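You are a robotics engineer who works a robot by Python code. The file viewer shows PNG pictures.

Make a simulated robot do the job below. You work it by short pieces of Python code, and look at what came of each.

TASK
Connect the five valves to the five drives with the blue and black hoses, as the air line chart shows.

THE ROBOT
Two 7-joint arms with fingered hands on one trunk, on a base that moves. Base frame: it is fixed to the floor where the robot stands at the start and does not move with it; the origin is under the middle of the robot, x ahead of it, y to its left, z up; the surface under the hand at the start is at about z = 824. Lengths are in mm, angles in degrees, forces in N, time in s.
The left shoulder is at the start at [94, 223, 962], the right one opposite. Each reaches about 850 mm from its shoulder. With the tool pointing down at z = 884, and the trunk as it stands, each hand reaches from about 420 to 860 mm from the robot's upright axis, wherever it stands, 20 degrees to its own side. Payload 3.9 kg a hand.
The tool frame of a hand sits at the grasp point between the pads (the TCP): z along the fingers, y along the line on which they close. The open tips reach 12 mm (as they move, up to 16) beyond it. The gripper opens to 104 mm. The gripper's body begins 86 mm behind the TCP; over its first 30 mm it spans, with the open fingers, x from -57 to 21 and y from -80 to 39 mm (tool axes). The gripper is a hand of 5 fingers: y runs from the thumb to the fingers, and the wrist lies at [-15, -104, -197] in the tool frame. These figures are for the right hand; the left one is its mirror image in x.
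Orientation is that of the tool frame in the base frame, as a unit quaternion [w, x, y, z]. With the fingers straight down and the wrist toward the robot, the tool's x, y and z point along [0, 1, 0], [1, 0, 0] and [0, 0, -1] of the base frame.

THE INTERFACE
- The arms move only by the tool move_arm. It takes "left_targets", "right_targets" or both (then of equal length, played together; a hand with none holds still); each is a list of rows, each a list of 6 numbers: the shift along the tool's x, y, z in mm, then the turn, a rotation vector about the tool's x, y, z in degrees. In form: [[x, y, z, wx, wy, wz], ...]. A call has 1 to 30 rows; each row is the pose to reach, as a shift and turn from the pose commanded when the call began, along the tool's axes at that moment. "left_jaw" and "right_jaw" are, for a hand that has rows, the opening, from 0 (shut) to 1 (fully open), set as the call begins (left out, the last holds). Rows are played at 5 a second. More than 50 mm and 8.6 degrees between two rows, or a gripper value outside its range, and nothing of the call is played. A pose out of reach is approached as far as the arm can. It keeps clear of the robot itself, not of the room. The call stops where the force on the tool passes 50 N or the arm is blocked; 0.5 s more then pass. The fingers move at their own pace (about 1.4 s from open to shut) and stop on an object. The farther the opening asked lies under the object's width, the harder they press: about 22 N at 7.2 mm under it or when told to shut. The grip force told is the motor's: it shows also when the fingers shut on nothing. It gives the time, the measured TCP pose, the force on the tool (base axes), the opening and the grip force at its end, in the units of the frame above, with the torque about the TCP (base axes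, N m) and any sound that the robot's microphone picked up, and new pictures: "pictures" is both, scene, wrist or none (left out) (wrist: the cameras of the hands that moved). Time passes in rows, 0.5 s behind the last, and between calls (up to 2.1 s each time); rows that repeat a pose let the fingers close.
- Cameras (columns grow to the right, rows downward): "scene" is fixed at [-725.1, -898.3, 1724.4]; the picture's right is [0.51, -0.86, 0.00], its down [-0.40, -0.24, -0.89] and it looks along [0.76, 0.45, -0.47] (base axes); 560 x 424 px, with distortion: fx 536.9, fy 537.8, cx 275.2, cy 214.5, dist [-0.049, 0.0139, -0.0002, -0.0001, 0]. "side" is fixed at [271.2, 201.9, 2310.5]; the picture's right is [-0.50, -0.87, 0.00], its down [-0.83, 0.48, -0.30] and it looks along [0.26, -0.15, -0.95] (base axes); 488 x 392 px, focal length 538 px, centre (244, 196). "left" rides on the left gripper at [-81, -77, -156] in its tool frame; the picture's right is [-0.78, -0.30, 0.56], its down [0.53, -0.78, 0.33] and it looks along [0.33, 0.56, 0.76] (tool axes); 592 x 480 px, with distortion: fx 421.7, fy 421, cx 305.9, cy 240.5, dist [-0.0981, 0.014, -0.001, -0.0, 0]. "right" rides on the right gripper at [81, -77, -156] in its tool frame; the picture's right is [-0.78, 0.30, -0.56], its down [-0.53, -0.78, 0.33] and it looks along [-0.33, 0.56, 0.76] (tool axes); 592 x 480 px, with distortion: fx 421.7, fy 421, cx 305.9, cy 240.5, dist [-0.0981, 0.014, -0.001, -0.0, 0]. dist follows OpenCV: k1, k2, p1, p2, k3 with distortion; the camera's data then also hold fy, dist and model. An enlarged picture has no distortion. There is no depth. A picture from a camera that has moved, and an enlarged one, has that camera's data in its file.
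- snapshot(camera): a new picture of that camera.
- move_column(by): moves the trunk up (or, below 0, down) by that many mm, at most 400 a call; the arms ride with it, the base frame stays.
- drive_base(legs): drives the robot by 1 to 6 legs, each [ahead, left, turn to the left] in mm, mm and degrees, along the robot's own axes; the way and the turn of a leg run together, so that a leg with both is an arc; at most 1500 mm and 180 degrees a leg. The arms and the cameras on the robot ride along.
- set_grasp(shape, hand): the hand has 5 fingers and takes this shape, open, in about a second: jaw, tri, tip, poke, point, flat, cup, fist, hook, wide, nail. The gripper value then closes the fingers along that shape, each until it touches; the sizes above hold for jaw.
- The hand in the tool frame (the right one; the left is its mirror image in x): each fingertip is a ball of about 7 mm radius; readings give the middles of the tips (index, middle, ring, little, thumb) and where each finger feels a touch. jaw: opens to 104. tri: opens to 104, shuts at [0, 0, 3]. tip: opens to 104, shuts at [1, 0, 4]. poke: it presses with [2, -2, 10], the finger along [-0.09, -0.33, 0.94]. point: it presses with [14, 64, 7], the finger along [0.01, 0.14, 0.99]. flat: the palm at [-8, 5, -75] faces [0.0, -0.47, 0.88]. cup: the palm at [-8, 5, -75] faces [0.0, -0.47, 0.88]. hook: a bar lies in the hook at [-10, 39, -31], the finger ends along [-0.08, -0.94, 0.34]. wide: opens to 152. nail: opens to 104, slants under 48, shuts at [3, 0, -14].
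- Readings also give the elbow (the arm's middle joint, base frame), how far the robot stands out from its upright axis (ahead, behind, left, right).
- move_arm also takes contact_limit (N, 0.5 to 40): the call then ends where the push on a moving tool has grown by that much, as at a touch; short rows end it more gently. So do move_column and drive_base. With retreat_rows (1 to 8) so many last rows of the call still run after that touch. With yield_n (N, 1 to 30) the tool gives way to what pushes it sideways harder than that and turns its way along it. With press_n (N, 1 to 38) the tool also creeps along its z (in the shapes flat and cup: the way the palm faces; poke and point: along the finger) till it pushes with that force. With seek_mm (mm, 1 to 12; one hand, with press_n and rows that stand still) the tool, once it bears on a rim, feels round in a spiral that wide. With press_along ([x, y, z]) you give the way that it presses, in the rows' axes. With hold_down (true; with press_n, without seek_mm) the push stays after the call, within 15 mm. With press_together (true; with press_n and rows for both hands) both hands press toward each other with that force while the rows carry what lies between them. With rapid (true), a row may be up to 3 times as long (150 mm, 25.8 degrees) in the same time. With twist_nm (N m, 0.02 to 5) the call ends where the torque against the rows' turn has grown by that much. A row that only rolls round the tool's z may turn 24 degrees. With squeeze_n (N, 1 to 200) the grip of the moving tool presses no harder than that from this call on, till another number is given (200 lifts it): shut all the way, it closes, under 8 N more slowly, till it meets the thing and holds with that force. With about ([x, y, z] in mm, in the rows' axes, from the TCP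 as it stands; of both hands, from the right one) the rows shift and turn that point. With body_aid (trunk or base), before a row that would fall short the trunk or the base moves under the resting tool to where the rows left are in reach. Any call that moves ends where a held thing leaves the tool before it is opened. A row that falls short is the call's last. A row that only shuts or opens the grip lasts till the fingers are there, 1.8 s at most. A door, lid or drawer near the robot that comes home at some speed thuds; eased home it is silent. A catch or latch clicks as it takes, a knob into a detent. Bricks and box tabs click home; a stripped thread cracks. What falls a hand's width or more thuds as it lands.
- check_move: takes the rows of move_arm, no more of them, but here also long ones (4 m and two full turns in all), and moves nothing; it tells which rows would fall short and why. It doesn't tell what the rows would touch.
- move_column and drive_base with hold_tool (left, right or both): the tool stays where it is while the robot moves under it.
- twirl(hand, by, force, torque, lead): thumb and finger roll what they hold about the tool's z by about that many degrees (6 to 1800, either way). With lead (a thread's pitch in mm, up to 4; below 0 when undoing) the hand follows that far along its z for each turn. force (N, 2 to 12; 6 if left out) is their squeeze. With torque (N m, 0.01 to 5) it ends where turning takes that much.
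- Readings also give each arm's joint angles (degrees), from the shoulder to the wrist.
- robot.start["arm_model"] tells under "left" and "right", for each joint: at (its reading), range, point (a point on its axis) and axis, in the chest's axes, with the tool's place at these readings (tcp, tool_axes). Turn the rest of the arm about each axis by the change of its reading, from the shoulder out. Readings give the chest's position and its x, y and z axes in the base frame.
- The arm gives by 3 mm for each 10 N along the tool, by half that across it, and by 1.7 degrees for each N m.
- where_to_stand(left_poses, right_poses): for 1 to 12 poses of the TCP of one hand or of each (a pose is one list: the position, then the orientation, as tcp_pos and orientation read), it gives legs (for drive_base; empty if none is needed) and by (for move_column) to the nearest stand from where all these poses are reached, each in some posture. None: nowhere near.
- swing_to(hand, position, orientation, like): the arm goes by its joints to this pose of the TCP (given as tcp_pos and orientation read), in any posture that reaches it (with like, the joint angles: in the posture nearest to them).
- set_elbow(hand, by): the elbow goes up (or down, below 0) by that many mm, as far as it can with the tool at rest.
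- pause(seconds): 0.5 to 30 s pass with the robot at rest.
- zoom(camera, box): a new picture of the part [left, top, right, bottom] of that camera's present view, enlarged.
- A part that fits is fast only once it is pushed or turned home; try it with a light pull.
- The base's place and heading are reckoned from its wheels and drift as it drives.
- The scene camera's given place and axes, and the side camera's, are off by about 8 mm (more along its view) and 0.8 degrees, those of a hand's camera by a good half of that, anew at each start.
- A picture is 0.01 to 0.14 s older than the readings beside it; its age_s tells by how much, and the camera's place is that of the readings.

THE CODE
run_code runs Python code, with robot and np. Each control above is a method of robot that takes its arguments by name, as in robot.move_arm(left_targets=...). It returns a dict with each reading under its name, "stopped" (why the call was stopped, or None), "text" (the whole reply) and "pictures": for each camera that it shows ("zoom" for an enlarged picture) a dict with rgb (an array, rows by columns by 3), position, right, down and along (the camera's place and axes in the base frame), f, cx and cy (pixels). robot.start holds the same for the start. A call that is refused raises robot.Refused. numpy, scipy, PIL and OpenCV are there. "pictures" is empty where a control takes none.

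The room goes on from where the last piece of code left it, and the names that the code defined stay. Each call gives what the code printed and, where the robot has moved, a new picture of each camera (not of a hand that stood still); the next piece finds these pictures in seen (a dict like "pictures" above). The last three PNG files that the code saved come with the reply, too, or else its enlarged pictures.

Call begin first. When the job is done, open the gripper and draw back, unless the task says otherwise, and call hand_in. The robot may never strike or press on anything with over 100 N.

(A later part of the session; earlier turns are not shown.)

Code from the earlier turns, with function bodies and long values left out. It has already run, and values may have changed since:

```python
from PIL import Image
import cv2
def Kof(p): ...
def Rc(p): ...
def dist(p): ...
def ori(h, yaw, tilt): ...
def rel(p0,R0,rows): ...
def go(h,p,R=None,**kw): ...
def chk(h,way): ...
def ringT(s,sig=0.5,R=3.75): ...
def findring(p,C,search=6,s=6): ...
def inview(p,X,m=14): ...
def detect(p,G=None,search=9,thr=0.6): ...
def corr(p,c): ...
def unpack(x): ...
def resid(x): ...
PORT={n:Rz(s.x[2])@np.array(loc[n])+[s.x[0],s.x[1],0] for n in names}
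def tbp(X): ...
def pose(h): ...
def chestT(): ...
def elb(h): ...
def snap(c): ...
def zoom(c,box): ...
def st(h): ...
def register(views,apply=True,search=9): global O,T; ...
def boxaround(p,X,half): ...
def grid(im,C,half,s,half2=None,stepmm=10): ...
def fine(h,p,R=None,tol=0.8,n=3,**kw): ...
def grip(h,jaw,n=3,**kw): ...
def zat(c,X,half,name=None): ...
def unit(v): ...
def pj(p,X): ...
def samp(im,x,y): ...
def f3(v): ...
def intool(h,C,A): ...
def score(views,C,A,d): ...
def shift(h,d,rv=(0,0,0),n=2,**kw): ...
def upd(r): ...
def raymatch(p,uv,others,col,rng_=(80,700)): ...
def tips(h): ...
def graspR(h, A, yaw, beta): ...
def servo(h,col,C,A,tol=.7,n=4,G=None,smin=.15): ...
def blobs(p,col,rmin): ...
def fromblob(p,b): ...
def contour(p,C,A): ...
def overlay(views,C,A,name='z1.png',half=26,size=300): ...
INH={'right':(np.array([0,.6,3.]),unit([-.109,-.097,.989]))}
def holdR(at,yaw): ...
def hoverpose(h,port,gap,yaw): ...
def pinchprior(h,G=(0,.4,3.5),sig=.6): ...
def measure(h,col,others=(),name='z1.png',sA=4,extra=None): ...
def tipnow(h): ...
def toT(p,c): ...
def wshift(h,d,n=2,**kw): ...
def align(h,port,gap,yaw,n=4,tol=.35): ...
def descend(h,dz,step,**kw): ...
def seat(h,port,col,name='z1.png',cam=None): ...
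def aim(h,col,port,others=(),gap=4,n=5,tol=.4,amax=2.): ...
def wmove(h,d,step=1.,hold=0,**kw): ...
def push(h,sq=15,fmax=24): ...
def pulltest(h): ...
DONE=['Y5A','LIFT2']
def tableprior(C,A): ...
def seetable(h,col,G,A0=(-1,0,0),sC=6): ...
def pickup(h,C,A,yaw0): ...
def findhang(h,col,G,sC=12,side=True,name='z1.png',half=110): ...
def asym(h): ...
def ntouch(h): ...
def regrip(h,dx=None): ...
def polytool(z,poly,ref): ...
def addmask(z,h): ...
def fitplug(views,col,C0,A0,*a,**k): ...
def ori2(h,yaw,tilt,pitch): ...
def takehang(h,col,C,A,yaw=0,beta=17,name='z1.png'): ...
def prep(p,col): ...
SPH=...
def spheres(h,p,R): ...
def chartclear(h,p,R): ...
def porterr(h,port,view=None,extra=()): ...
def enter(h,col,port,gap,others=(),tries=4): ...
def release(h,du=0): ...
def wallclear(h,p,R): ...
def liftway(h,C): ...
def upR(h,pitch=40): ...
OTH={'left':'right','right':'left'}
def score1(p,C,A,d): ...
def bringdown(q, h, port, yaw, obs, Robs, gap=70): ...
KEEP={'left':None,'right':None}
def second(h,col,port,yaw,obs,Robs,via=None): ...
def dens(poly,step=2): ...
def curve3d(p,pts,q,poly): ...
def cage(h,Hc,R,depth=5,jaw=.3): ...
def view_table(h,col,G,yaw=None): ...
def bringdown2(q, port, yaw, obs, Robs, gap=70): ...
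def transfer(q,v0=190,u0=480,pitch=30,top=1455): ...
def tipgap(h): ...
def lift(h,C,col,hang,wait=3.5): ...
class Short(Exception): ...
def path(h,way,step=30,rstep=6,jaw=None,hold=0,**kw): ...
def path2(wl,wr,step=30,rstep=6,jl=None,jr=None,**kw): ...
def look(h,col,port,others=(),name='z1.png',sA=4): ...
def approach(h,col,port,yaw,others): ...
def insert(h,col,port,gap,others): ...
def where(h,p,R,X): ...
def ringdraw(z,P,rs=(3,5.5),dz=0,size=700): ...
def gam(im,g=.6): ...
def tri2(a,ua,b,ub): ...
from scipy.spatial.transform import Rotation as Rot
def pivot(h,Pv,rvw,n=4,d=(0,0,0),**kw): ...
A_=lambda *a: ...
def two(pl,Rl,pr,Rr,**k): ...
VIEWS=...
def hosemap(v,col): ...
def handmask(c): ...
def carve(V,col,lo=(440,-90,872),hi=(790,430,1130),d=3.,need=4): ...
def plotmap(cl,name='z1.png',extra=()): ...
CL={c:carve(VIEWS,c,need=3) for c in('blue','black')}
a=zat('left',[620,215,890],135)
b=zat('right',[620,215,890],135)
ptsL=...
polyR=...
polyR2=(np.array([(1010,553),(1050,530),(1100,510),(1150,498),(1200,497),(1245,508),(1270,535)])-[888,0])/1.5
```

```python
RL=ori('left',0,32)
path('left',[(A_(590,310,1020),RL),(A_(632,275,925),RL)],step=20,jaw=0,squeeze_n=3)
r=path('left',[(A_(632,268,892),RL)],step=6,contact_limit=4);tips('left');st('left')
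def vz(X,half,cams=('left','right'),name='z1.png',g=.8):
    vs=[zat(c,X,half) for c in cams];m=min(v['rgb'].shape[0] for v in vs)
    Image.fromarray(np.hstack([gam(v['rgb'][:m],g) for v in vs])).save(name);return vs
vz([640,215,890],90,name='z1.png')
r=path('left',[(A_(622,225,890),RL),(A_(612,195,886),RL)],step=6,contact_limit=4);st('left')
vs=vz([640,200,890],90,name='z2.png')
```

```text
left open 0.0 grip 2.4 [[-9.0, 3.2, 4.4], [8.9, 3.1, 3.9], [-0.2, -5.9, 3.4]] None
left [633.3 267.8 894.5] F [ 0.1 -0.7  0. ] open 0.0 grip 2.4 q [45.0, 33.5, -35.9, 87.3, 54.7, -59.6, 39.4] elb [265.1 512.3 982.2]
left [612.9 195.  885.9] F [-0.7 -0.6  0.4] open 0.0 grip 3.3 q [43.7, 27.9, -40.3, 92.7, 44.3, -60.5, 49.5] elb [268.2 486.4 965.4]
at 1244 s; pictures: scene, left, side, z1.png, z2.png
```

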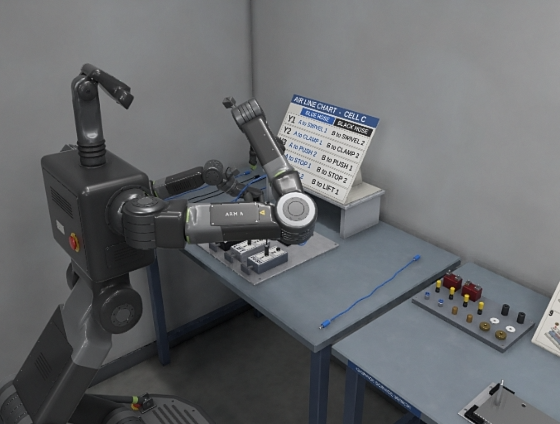

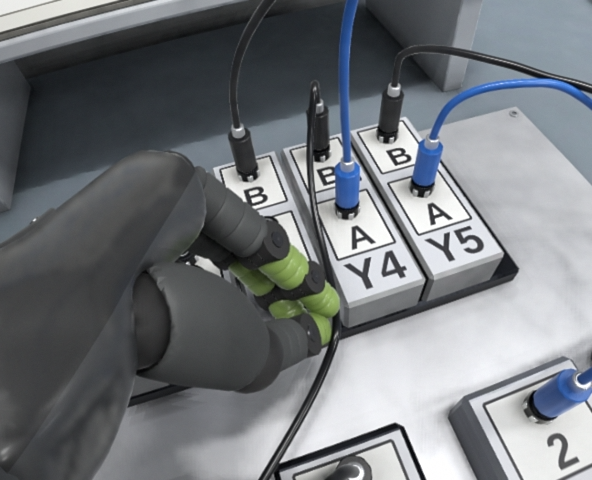

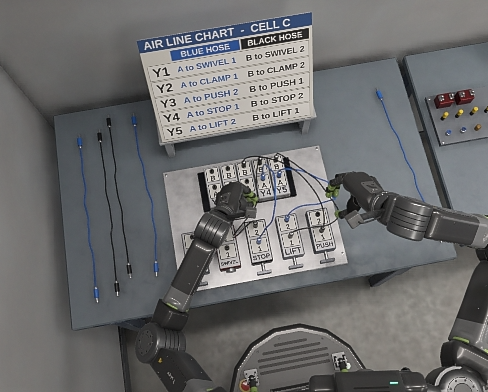

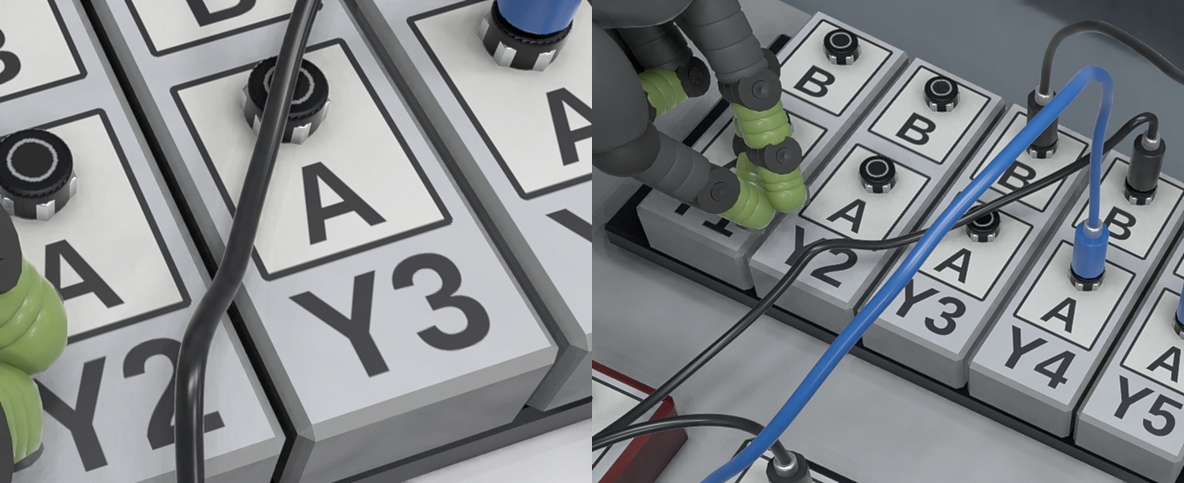

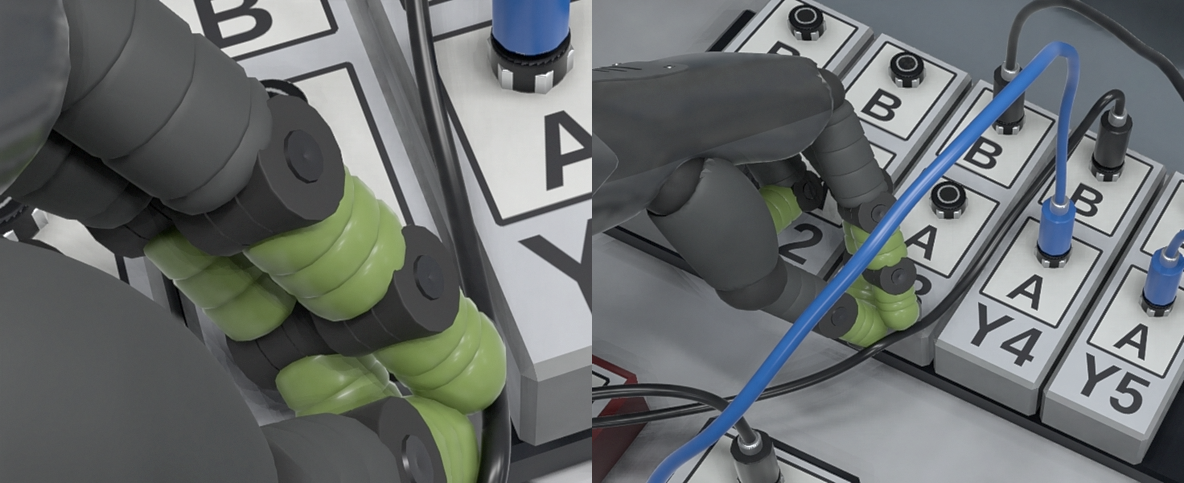

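```python
r=path('left',[(A_(603,172,884),RL)],step=5,contact_limit=4);st('left')
upd(robot.pause(seconds=2))
vs=vz([620,200,890],110,name='z1.png')
r=path('left',[(A_(615,215,888),RL),(A_(620,265,895),RL),(A_(590,300,960),RL)],step=5,contact_limit=4);st('left')
vs=vz([620,200,890],110,name='z2.png')
```

```text
left [602.6 172.7 883.6] F [-0.2 -0.2 -0.1] open 0.0 grip 3.4 q [43.3, 25.6, -41.5, 94.3, 40.7, -62.2, 52.8] elb [272.  471.8 958. ]
left [589.2 300.6 959.2] F [-1.   0.3  0.2] open 0.0 grip 3.2 q [44.7, 43.4, -32.0, 101.1, 60.2, -66.2, 45.0] elb [ 239.4  559.5 1006.9]
at 1261 s; pictures: scene, left, side, z1.png, z2.png
```

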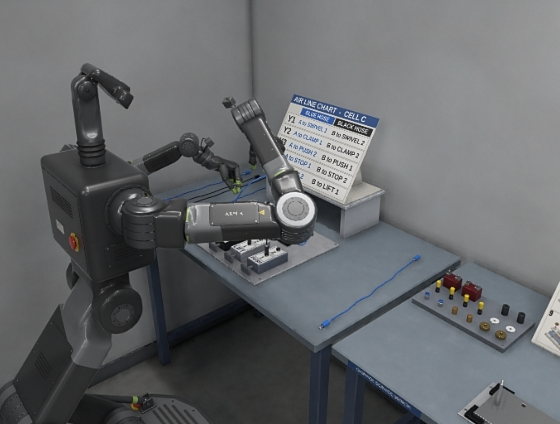

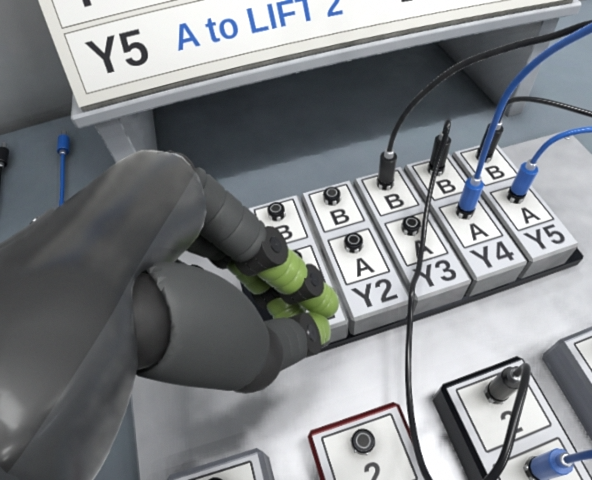

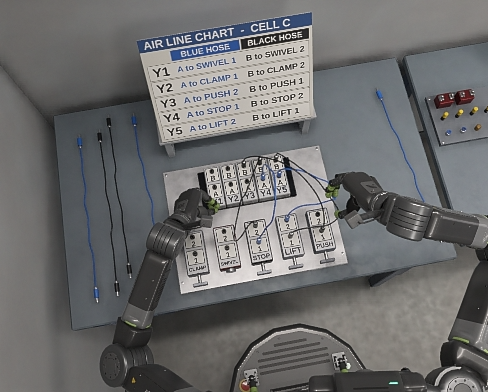

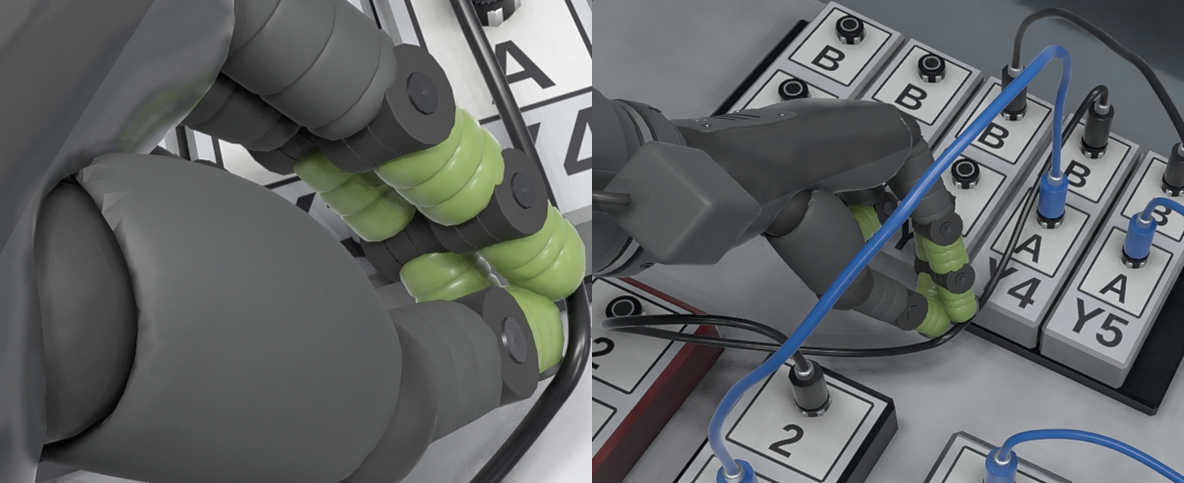

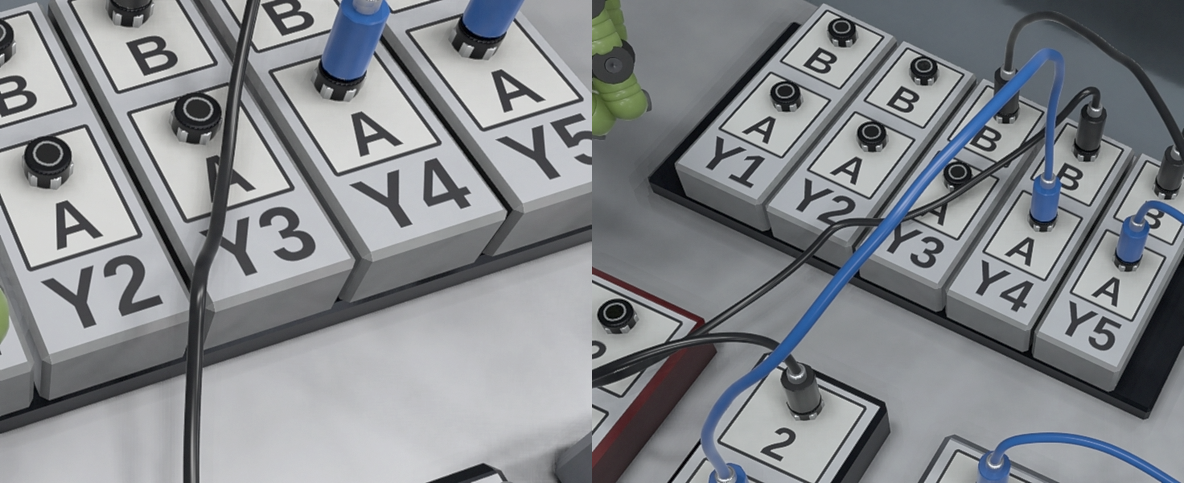

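```python
HO={'STOP1':[(672,152,905),(668,152,1000),(645,148,1040),(620,140,1060),(595,140,1060),(550,149,1040),(515,160,1010),(503,178,975),(497,197,905)],
'PUSH1':[(497,21,905),(505,22,950),(530,26,985),(550,30,1000),(590,50,1012),(620,70,1020),(660,110,1025),(700,170,1000),(715,190,955),(720,198,910)],
'LIFT2':[(544,109,905),(552,95,930),(556,70,945),(556,0,938),(565,-22,920),(600,-22,880),(630,-20,890),(648,35,925),(662,80,948),(672,106,912)],
'LIFT1':[(497,109,905),(497,90,930),(497,20,935),(520,-8,935),(560,-12,935),(630,20,935),(700,90,945),(720,106,912)],
'STOP2':[(720,152,912),(718,153,923),(690,175,892),(668,189,876),(645,203,882),(620,220,895),(605,230,880),(550,255,869),(524,262,880),(505,259,902),(504,250,923),(514,235,937),(532,217,936),(544,197,905)]}
def dens3(P,d=4):
    P=np.array(P,float);return np.vstack([np.linspace(a,b,max(2,int(np.linalg.norm(b-a)/d))) for a,b in zip(P[:-1],P[1:])])
FS=np.array([(8,19,3,8),(-10,19,4,8),(0,-20,2,8),(9,29,-18,9),(-9,29,-18,9),(0,-33,-22,11),(0,-45,-42,13),(10,38,-65,13),(-9,38,-65,13),(0,-40,-85,22),(0,-25,-110,30),(-15,-45,-150,38),(45,-85,-175,15),(-20,5,-85,25)],float)
def allsph(h,p,R,shut=False):
    F_=FS.copy()
    if shut: F_[:2,1]-=9;F_[2,1]+=10;F_[3:5,1]-=8;F_[5,1]+=7;F_[6,1]+=4
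    S=np.vstack([SPH,F_]);return np.array(p,float)+(S[:,:3]*([1,1,1] if h=='right' else [-1,1,1]))@R.T,S[:,3]
def hoseclear(h,p,R,shut=False):
    S,r=allsph(h,p,R,shut);o={}
    for n,P in HO.items():
        D=np.linalg.norm(S[:,None]-dens3(P)[None],axis=2)-r[:,None]-2;i=np.unravel_index(D.argmin(),D.shape);o[n]=(int(D.min()),int(i[0]))
    return {n:x for n,x in o.items() if x[0]<25}
path2([(A_(520,380,1040),ori('left',0,25))],[(A_(500,-150,1100),ori('right',35,15))],step=20,jl=.3)
C,A,s=view_table('right','blue',[437,-303]);print(C,A,s)
```

```text
  table plug [ 437.3 -304.   827.8] [-0.994, -0.113, 0.011] 0.57
[ 437.3 -304.   827.8] [-1.  -0.1  0. ] 0.57
at 1270 s; pictures: scene, right, left, side, z1.png
```

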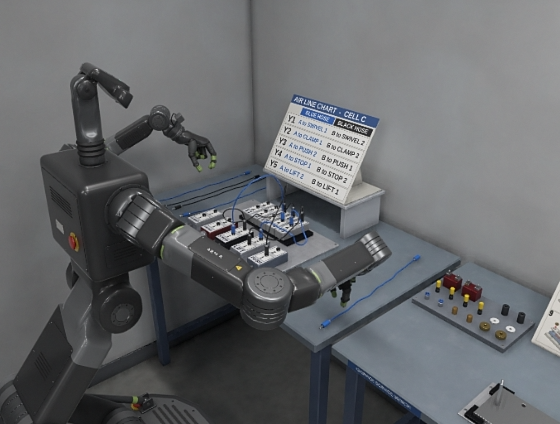

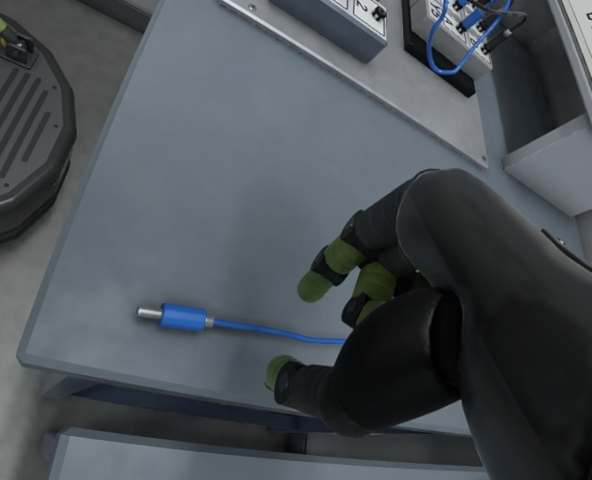

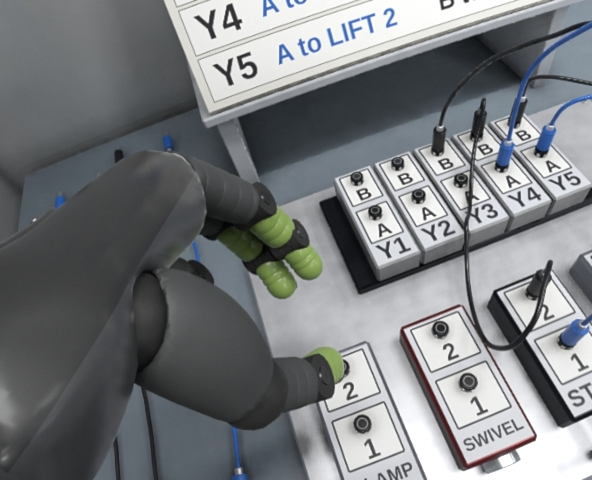

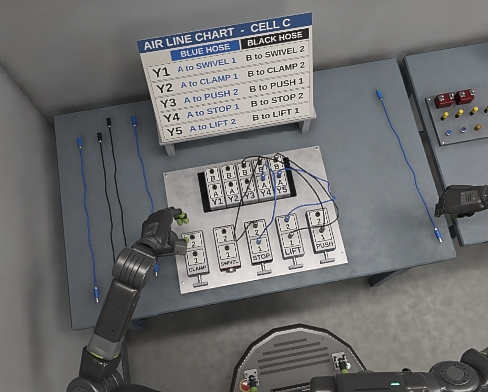

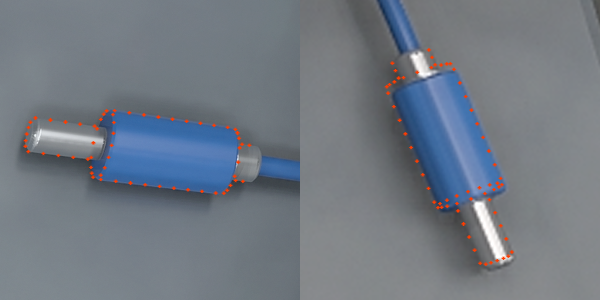

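```python
w=liftway('right',C)+[(A_(490,-100,1480),ori('right',0,90)),(A_(470,100,1480),ori('right',0,90)),(A_(470,270,1480),ori('right',0,90))]
print(chk('right',w)[:300])
yw=pickup('right',C,A,90);print(yw,tipgap('right'),ntouch('right'))
```

```text
every row is in reach
right fingertips at the last pose, as now bent (base frame): [[557.0, 93.0, 1479.0], [516.0, 54.0, 1470.0], [510.0, 47.0, 1454.0], [507.0, 41.0, 1443.0], [516.0, 107.0, 1479.0]]
  touch [ 439.2 -302.5  832.5] [-0.7  0.1 -0.6] True
right open 4.2 grip 4.7 [[0.6, 10.7, 5.4], [-7.6, -3.0, -55.2], [-0.2, -11.1, 3.4]] [[1.3, 7.9, 7.1], None, None, None, [0.1, -5.7, 5.5]]
right open 5.7 grip 4.6 [[1.4, 11.3, 4.9], [-7.6, -2.1, -57.4], [-0.2, -11.1, 3.4]] [[0.7, 6.2, 6.0], None, None, None, [0.5, -6.4, 5.7]]
96.47994957041976 22.507109987734985 2
at 1279 s; pictures: scene, right, side
```

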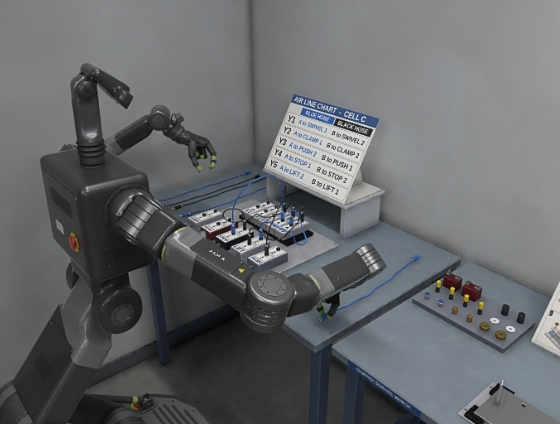

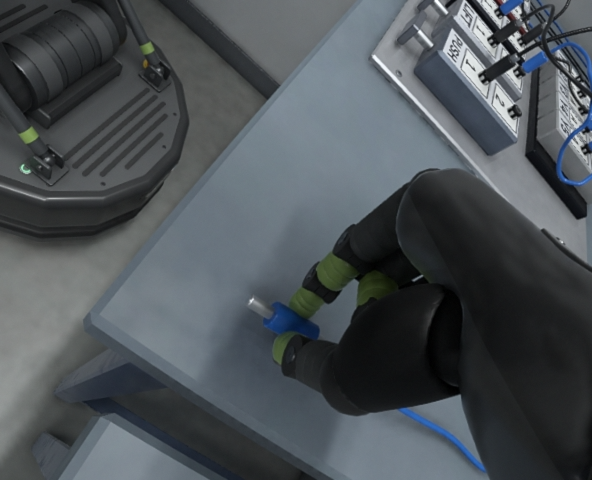

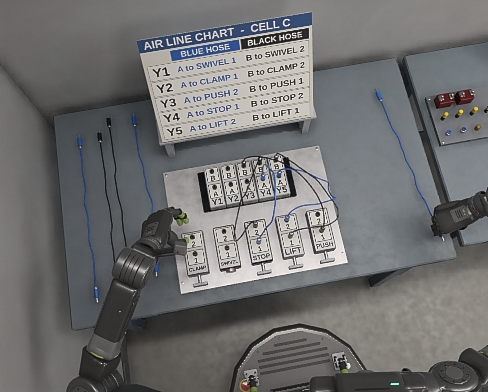

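```python
def lift2(h,C,col,hang,vias,wait=3.5):
    q=OTH[h];s=1 if q=='right' else -1
    assert tipgap(h)>19.5 and ntouch(h)>=2
    grip(h,0,n=1,squeeze_n=3)
    w=liftway(h,C);assert h=='right' or min(wallclear(h,*x) for x in w)>15
    path(h,w[:2],step=22,rstep=5);path(h,w[2:]+[(np.array(x,float),ori(h,0,90)) for x in vias],step=20,rstep=5);tips(h)
    W={h:[(np.array(hang,float),ori(h,0,90))],q:[(np.array(hang)+[-5,-s*95,-440],ori(q,0,17))]}
    path2(W['left'],W['right'],step=16,**{'jl' if q=='left' else 'jr':.3})
    upd(robot.pause(seconds=wait));tips(h)
    return findhang(q,col,pose(h)[0]+[0,-s*8,-459],name='z3.png')
print(chk('left',[(A_(465,365,1040),ori('left',0,17))])[:100])
C,A,s,mv=lift2('right',C,'blue',[470,270,1480],[(480,-100,1480),(465,60,1480)],wait=6);print(C,A,s,mv)
```

```text
every row is in reach
left fingertips at the last pose, as now bent (base frame): [[579.0, 171.0, 10
right open 4.3 grip 3.1 [[0.8, 9.9, 3.8], [-7.6, -3.5, -53.5], [0.6, -10.6, 3.9]] [[1.6, 5.6, 5.4], None, None, None, [1.1, -6.5, 6.4]]
right open 4.2 grip 3.1 [[0.8, 9.9, 3.8], [-7.6, -3.5, -53.5], [0.6, -10.6, 3.9]] [[1.1, 6.3, 6.6], None, None, None, [1.1, -5.1, 6.0]]
  hang [ 471.6  271.5 1021.1] -> [ 470.7  272.2 1022.9] [-0.009, -0.018, -1.0] [0.41, 0.39]
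[ 470.7  272.2 1022.9] [-0. -0. -1.] 0.41 2.1434152143854273
at 1304 s; pictures: scene, right, left, side, z3.png
```

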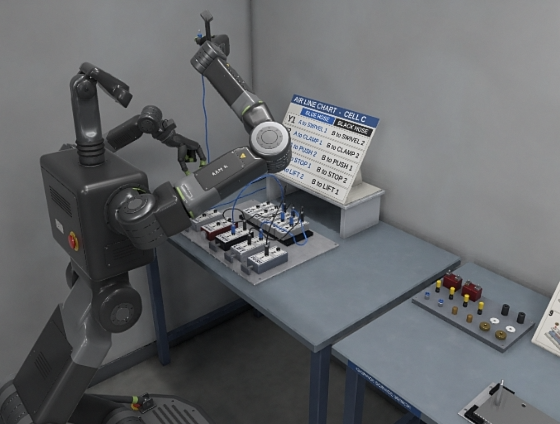

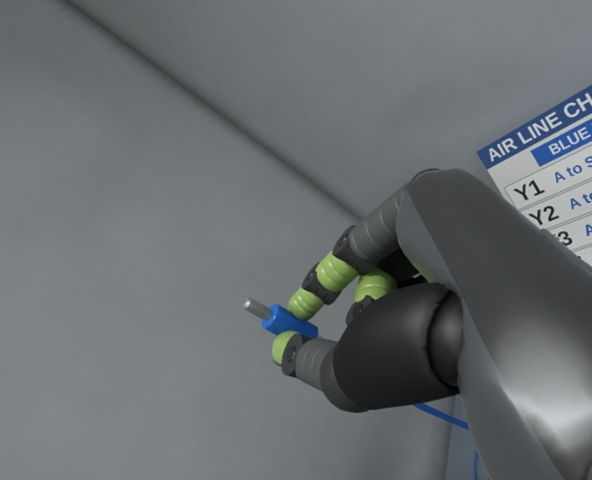

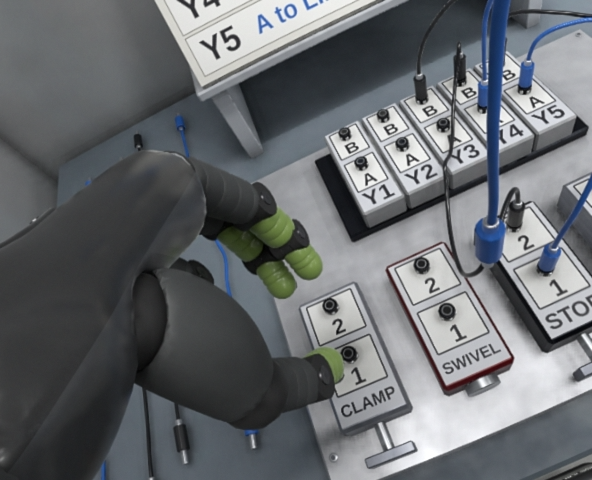

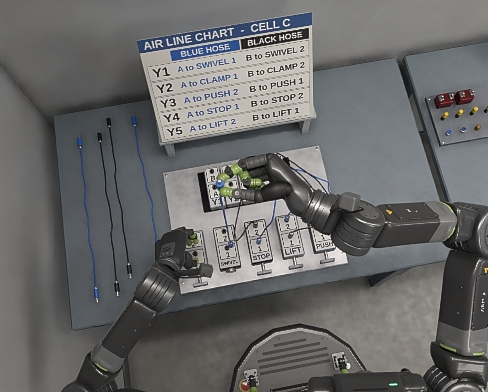

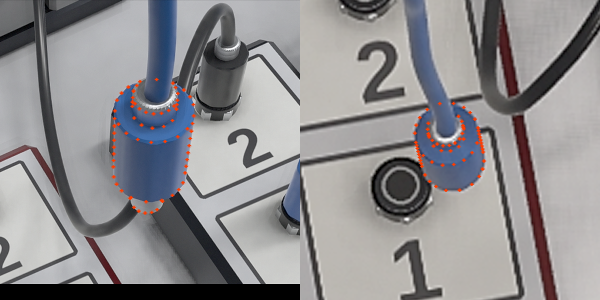

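```python
print(hoseclear('left',C,graspR('left',A,0,21)))
ok=takehang('left','blue',C,A);print(ok,asym('left'),INH['left'])
def tway(q,v0,u0,pitch=30,top=1455,um=None):
    h=OTH[q];s=1 if q=='right' else -1;um=um or u0
    return {q:[(np.array([um+20,(pose(q)[0][1]+v0-s*40)/2,1200.]),ori2(q,0,0,50)),(np.array([um,v0-s*40,1350.]),ori2(q,0,-20,90)),(np.array([u0,v0,top]),upR(q,pitch))],
       h:[(np.array([u0+10,v0+s*210,1410.]),ori(h,0,90)),(np.array([u0-20,v0+s*210,1320.]),ori(h,0,90)),(np.array([u0-40,v0+s*180,1230.]),ori(h,0,95))]}
def chk2(W):
    return robot.check_move(left_targets=rel(*pose('left'),W['left']),right_targets=rel(*pose('right'),W['right']))['text'][:260]
for v0,u0,um in [(100,500,560),(100,490,570),(130,490,570),(190,490,570)]:
    print(v0,u0,um,chk2(tway('left',v0,u0,um=um)))
```

```text
{}
  servo [4.5 0.4 1.5] [0.358, -0.028, 0.933] 0.41
  servo [-0.3  1.7  3.9] [0.364, -0.008, 0.932] 0.47
left open 4.6 grip 5.9 [[-8.9, 8.0, 4.2], [9.2, 8.0, 4.4], [-1.1, -12.3, 3.2]] [[-5.0, 4.3, 1.7], [4.6, 5.1, 8.8], None, None, [0.0, -6.1, 4.4]]
  in hand [-1.   0.7  3.4] [0.309, -0.106, 0.945] tip [ 6.9 -2.  27.5] [0.4]
True 0.0 (array([-1. ,  0.7,  3.4]), array([ 0.3, -0.1,  0.9]))
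100 500 560 every row is in reach
left fingertips at the last pose, as now bent (base frame): [[507.0, -85.0, 1448.0], [499.0, -82.0, 1463.0], [442.0, -47.0, 1443.0], [432.0, -42.0, 1450.0], [510.0, -65.0, 1454.0]]
right fingertips at the last pose, as now bent (base fram
100 490 570 every row is in reach
left fingertips at the last pose, as now bent (base frame): [[498.0, -82.0, 1448.0], [490.0, -79.0, 1463.0], [432.0, -44.0, 1443.0], [422.0, -39.0, 1450.0], [500.0, -62.0, 1454.0]]
right fingertips at the last pose, as now bent (base fram
130 490 570 every row is in reach
left fingertips at the last pose, as now bent (base frame): [[508.0, -54.0, 1448.0], [500.0, -51.0, 1463.0], [442.0, -15.0, 1444.0], [432.0, -11.0, 1450.0], [510.0, -33.0, 1454.0]]
right fingertips at the last pose, as now bent (base fram
190 490 570 every row is in reach
left fingertips at the last pose, as now bent (base frame): [[528.0, 3.0, 1448.0], [520.0, 6.0, 1464.0], [462.0, 41.0, 1444.0], [452.0, 46.0, 1450.0], [530.0, 23.0, 1454.0]]
right fingertips at the last pose, as now bent (base frame): [[4
at 1311 s; pictures: scene, left, side, z1.png
```

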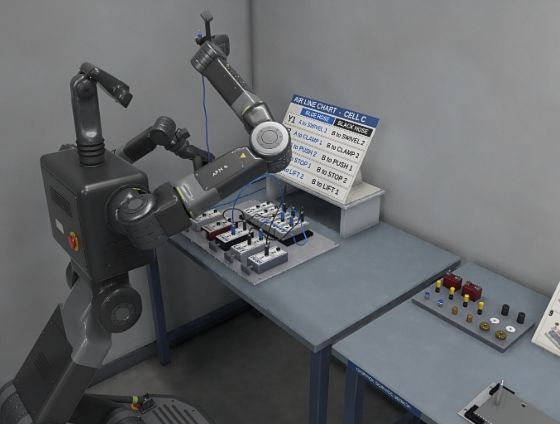

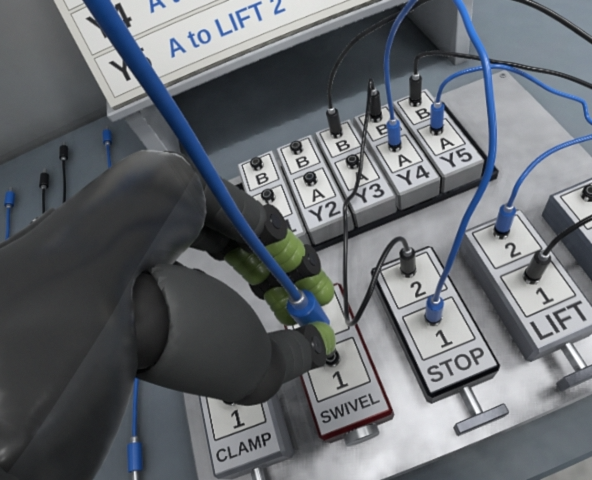

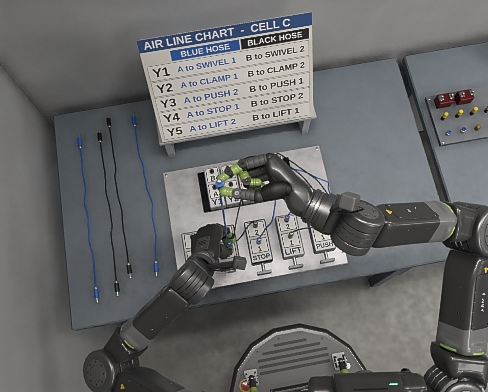

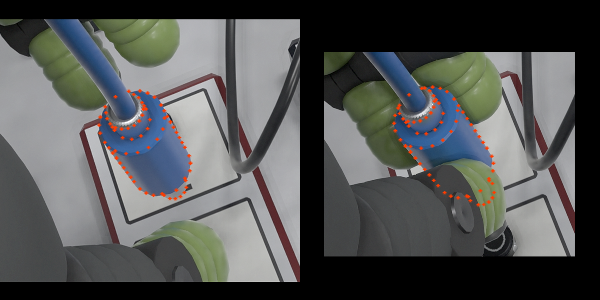

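```python
def transfer2(q,v0,u0,um,wait=9):
    h=OTH[q];s=1 if q=='right' else -1
    W=tway(q,v0,u0,um=um)
    a,b=W[q][0][0],W[h][0][0]
    if abs(b[1]-a[1])>265: b[1]=a[1]+s*265
    b[0]=max(b[0],a[0]-50)
    print('  dists',[round(np.linalg.norm(x[0]-y[0])) for x,y in zip(W[q],W[h])])
    assert min(wallclear('left',*w) for w in W['left'])>40
    r=path2(W['left'],W['right'],step=20,rstep=7);tips(q)
    grip(h,.35,n=3,squeeze_n=7);p,R=pose(h);go(h,p+[0,s*40,0],R,step=20)
    upd(robot.set_grasp(shape='tri',hand=h))
    go(h,[u0-45,v0+s*120,1040],ori(h,0,22),jaw=.3)
    upd(robot.pause(seconds=wait));tips(q)
    return pose(q)[0]+[-40,0,-448]
print(hoseclear('right',[450,-20,1040],ori('right',0,22)),hoseclear('right',[455,100,1010],ori('right',0,22)))
G=transfer2('left',100,495,565)
C,A,s,mv=findhang('right','blue',G,sC=13,half=130,side=False);print(C,A,s,mv)
```

```text
{} {}
  dists [342, 267, 291]
left open 4.8 grip 4.6 [[-8.9, 8.0, 4.2], [9.5, 6.7, 3.9], [0.0, -11.6, 3.1]] [[-4.8, 5.4, 3.6], [4.3, 3.4, 4.9], None, None, [0.2, -6.3, 2.5]]
left open 2.9 grip 6.7 [[-8.7, 8.0, 2.8], [9.5, 6.7, 3.9], [0.8, -11.1, 3.7]] [[-5.3, 3.8, 2.3], [4.6, 2.6, 5.4], None, None, [0.9, -5.8, 2.5]]
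  hang [ 458.   100.9 1006.5] -> [ 456.6   99.2 1009.8] [0.04, -0.01, -0.999] [0.56]
[ 456.6   99.2 1009.8] [ 0. -0. -1.] 0.56 3.920455411645264
at 1340 s; pictures: scene, right, left, side, z1.png
```

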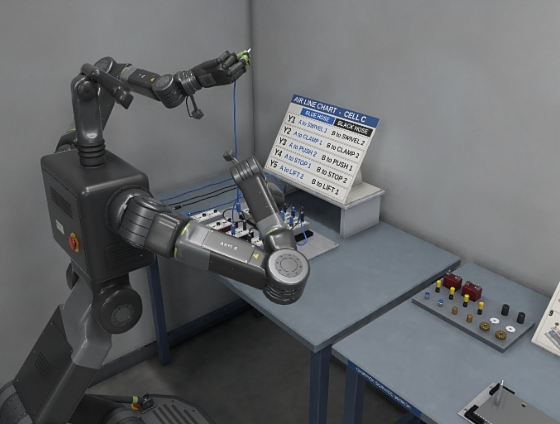

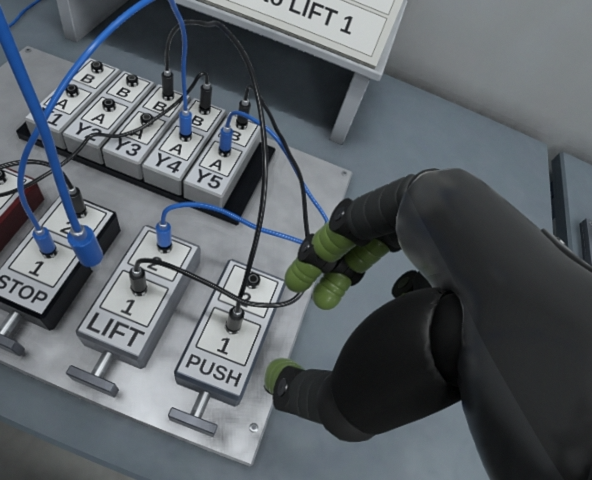

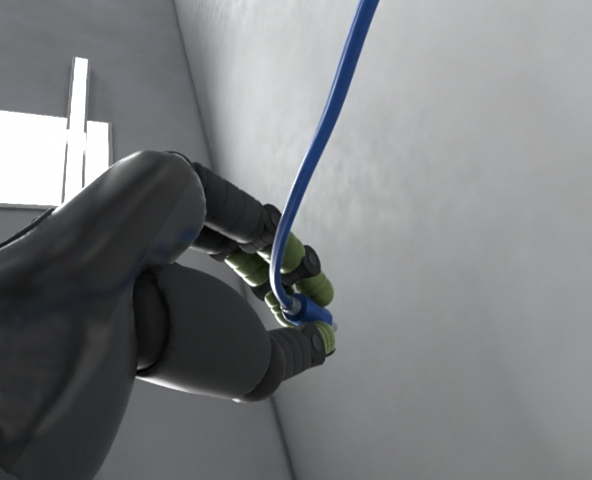

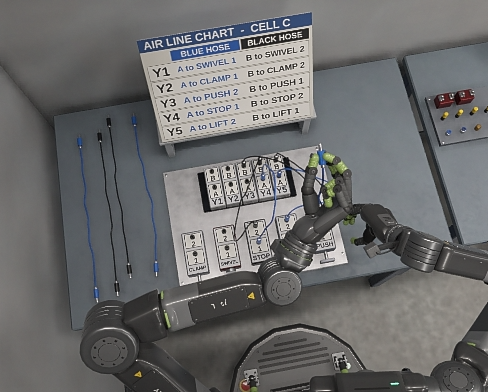

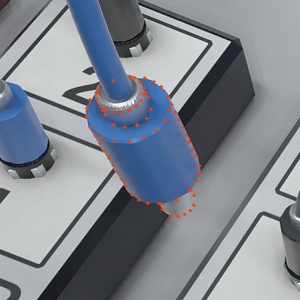

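```python
ok=takehang('right','blue',C,A);print(ok,asym('right'),INH['right'])
c,a,s,vs=measure('left','blue',name='z2.png',sA=8);print(INH['left'],asym('left'))
for yaw in (-40,-25,-10,5):
    for gap in (70,0,-12):
        p,R=hoverpose('left','Y3A',gap,yaw);print('L',yaw,gap,hoseclear('left',p,R,True),round(chartclear('left',p,R)))
for yaw in (-10,30,50,70,90):
    for gap in (70,0,-12):
        p,R=hoverpose('right','PUSH2',gap,yaw);print('R',yaw,gap,hoseclear('right',p,R,True))
```

```text
servo [0.2 2.2 5.2] [-0.365, -0.011, 0.931] 0.44
right open 2.5 grip 6.8 [[8.2, 6.5, 4.9], [-8.4, 8.6, 4.0], [0.0, -12.1, 2.8]] [[6.1, 2.6, 3.4], [-6.4, 4.0, 5.8], None, None, [0.6, -6.7, 3.4]]
  in hand [-0.6  0.2  2.9] [-0.286, 0.03, 0.958] tip [-7.9  1.  27.4] [0.29]
True -2.0999999999999996 (array([-0.6,  0.2,  2.9]), array([-0.3,  0. ,  1. ]))
  in hand [-0.6  1.   2.9] [0.112, -0.087, 0.99] tip [ 2.2 -1.2 28.1] [0.43]
(array([-0.6,  1. ,  2.9]), array([ 0.1, -0.1,  1. ])) 0.8999999999999995
L -40 70 {'STOP1': (21, 13), 'PUSH1': (8, 4)} 93
L -40 0 {'STOP1': (18, 0), 'PUSH1': (-6, 18), 'STOP2': (12, 10)} 58
L -40 -12 {'STOP1': (18, 0), 'PUSH1': (-7, 18), 'STOP2': (2, 10)} 61
L -25 70 {'PUSH1': (9, 13)} 99
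L -25 0 {'STOP1': (11, 8), 'PUSH1': (-5, 17), 'STOP2': (11, 10)} 65
L -25 -12 {'STOP1': (7, 8), 'PUSH1': (-3, 0), 'STOP2': (1, 10)} 70
L -10 70 {'PUSH1': (10, 13)} 100
L -10 0 {'STOP1': (-10, 8), 'PUSH1': (-3, 17), 'STOP2': (11, 10)} 70
L -10 -12 {'STOP1': (-18, 8), 'PUSH1': (-3, 17), 'STOP2': (2, 10)} 79
L 5 70 {'PUSH1': (12, 13)} 103
L 5 0 {'STOP1': (-11, 8), 'PUSH1': (0, 4), 'STOP2': (12, 10)} 69
L 5 -12 {'STOP1': (-12, 8), 'PUSH1': (0, 4), 'STOP2': (3, 10)} 81
R -10 70 {'PUSH1': (1, 15), 'LIFT2': (13, 11)}
R -10 0 {'PUSH1': (-9, 16), 'LIFT2': (6, 2), 'LIFT1': (-10, 5)}
R -10 -12 {'PUSH1': (-8, 16), 'LIFT2': (-1, 2), 'LIFT1': (-8, 16)}
R 30 70 {'PUSH1': (-6, 4), 'LIFT2': (12, 11)}
R 30 0 {'PUSH1': (7, 0), 'LIFT2': (11, 4), 'LIFT1': (-8, 2)}
R 30 -12 {'PUSH1': (13, 20), 'LIFT2': (5, 23), 'LIFT1': (-7, 16)}
R 50 70 {'PUSH1': (-5, 4), 'LIFT2': (12, 11)}
R 50 0 {'PUSH1': (0, 0), 'LIFT2': (3, 4), 'LIFT1': (-8, 3)}
R 50 -12 {'PUSH1': (11, 0), 'LIFT2': (8, 17), 'LIFT1': (-5, 3)}
R 70 70 {'PUSH1': (-4, 5), 'LIFT2': (11, 11)}
R 70 0 {'PUSH1': (0, 6), 'LIFT2': (-6, 4), 'LIFT1': (-3, 16)}
R 70 -12 {'PUSH1': (0, 6), 'LIFT2': (-1, 17), 'LIFT1': (-3, 16)}
R 90 70 {'PUSH1': (-6, 3), 'LIFT2': (11, 11)}
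R 90 0 {'PUSH1': (-17, 6), 'LIFT2': (-3, 4), 'LIFT1': (-5, 16)}
R 90 -12 {'PUSH1': (-15, 6), 'LIFT2': (-7, 16), 'LIFT1': (-5, 16)}
at 1349 s; pictures: scene, right, side, z1.png, z2.png
```

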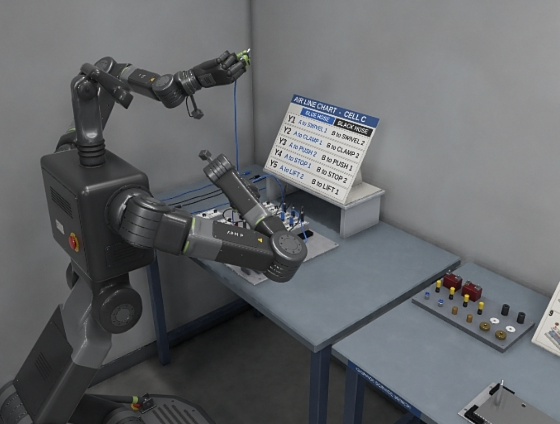

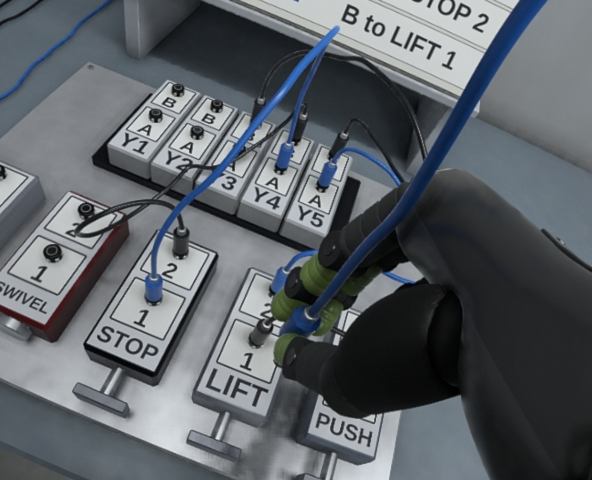

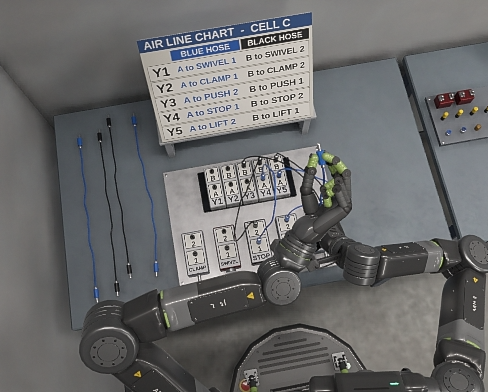

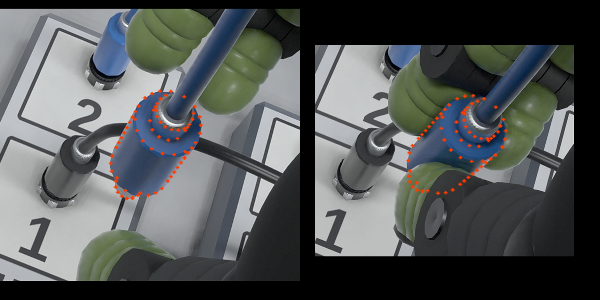

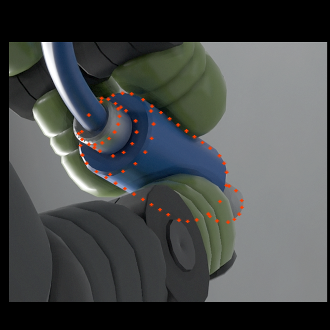

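```python
def sweep(h,way,shut=True,n=6):
    a=pose(h);o={}
    for b in way:
        rv=Rot.from_matrix(a[1].T@b[1]).as_rotvec()
        for i in range(1,n+1):
            for k,x in hoseclear(h,a[0]+(np.array(b[0])-a[0])*i/n,a[1]@Rot.from_rotvec(rv*i/n).as_matrix(),shut).items():
                if k not in o or x[0]<o[k][0]: o[k]=x
        a=(np.array(b[0],float),b[1])
    return o
p,R=hoverpose('left','Y3A',70,-28);obs=A_(590,0,1080);Robs=ori('right',10,45)
print(p,where('right',obs,Robs,PORT['Y3A']))
W={'left':[(A_(560,170,1360),ori2('left',0,-20,90)),(A_(575,220,1200),ori2('left',-5,10,45)),(p+[-25,35,70],R),(p,R)],
   'right':[(A_(470,30,1075),pose('right')[1]),(A_(520,-30,1110),Robs),(obs+[0,0,25],Robs),(obs,Robs)]}
print(sweep('left',W['left']),sweep('right',W['right']),chk2(W)[:200],[round(np.linalg.norm(x[0]-y[0])) for x,y in zip(W['left'],W['right'])])
path2(W['left'],W['right'],step=18,rstep=6);tips('left');tips('right')
KEEP['left']=None;print(look('left','blue','Y3A',['right'],sA=7))
```

```text
[671.2 199.1 977.2] ([208.0, 284.0], array([ 524.6,  -65.5, 1249.3]))
{'PUSH1': (9, 13)} {} every row is in reach
left fingertips at the last pose, as now bent (base frame): [[698.0, -51.0, 975.0], [710.0, -39.0, 973.0], [716.0, -11.0, 1039.0], [724.0, -2.0, 1043.0], [691.0, -33.0, 974.0]]
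r [330, 271, 248, 238]
left open 1.7 grip 4.7 [[-7.1, 7.7, 4.7], [9.5, 7.2, 4.2], [-1.1, -11.2, 3.0]] [[-5.0, 4.8, 4.0], [5.0, 4.3, 5.2], None, None, [-0.1, -4.8, 4.3]]
right open 1.2 grip 7.5 [[9.0, 5.2, 3.5], [-8.4, 8.6, 4.0], [-1.0, -12.3, 2.5]] [[5.1, 3.5, 4.2], [-4.6, 4.1, 5.5], None, None, [-0.5, -6.1, 2.9]]
  look Y3A ct [-0.4  1.4  4.1] at [0.116, -0.089, 0.989] | d [-0.54, -0.9, -69.95] ang 0.4 sc [0.46, 0.36] rings [4, 5]
(array([ -0.5,  -0.9, -70. ]), array([ 0.,  0., -1.]), 0.46)
at 1359 s; pictures: scene, right, left, side, z1.png
```

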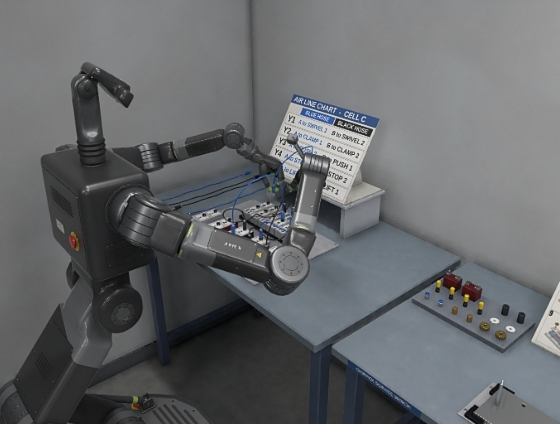

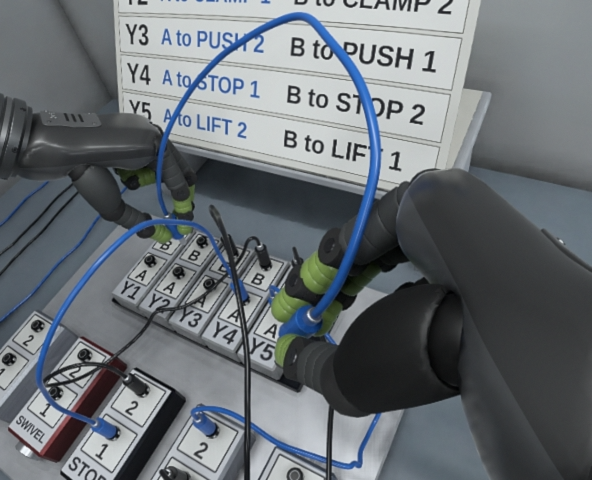

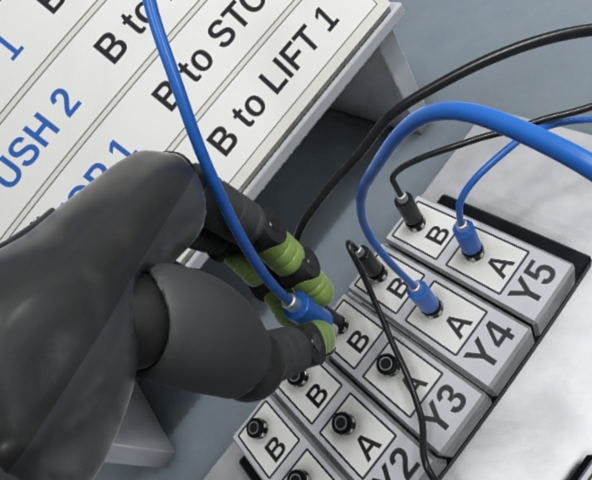

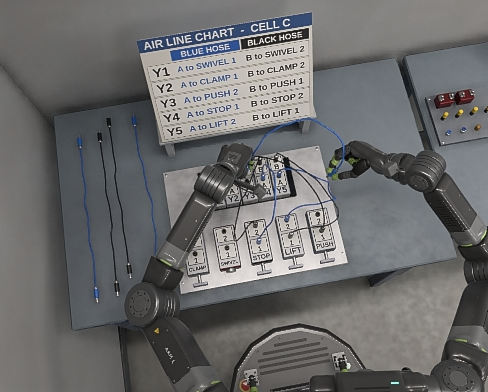

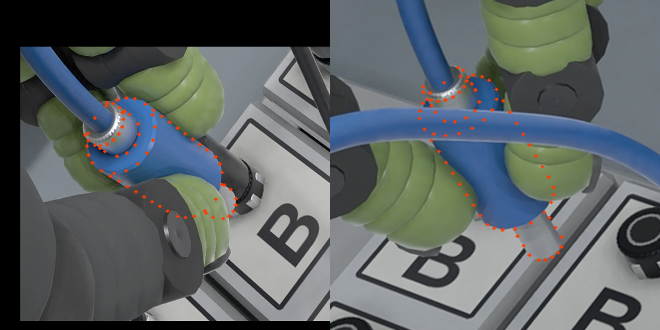

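```python
ok,gap=approach('left','blue','Y3A',-28,['right']);print(ok,gap);tips('left');tips('right')
```

```text
look Y3A ct [-0.5  1.3  3.8] at [0.119, -0.086, 0.989] | d [-0.53, -0.92, -70.25] ang 0.6 sc [0.47, 0.36] rings [4, 5]
  look Y3A ct [-0.7  1.1  3.6] at [0.131, -0.089, 0.987] | d [3.1, 2.06, -42.54] ang 0.8 sc [0.42, 0.43] rings [4, 5]
  chart 66
  look Y3A ct [-0.7  1.2  3.8] at [0.132, -0.09, 0.987] | d [3.06, -0.27, -13.91] ang 0.2 sc [0.44, 0.42] rings [2, 3]
  look Y3A ct [-0.7  1.2  3.8] at [0.131, -0.089, 0.987] | d [-1.0, 0.69, -3.07] ang 0.2 sc [0.44, 0.43] rings [2, 1]
  look Y3A ct [-0.7  1.3  3.8] at [0.131, -0.089, 0.987] | d [0.48, -0.51, -4.96] ang 0.2 sc [0.43, 0.44] rings [2, 1]
  look Y3A ct [-0.6  1.2  3.9] at [0.134, -0.091, 0.987] | d [-0.57, -0.27, -3.99] ang 0.2 sc [0.41, 0.45] rings [2, 1]
  look Y3A ct [-0.6  1.2  3.8] at [0.135, -0.092, 0.987] | d [-0.33, 0.1, -3.09] ang 0.1 sc [0.42, 0.44] rings [2, 1]
True 3.092331093217581
left open 1.7 grip 5.2 [[-7.1, 7.7, 4.7], [9.5, 7.2, 4.2], [-1.1, -11.2, 3.0]] [[-4.8, 4.4, 3.6], [5.3, 3.5, 4.6], None, None, [-0.3, -4.0, 4.1]]
right open 1.2 grip 7.1 [[9.0, 5.2, 3.5], [-8.4, 8.6, 4.0], [-1.0, -12.3, 2.5]] [[5.0, 1.9, 4.4], [-5.0, 3.8, 6.1], None, None, [0.7, -6.3, 2.3]]
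at 1365 s; pictures: scene, left, side, z1.png
```

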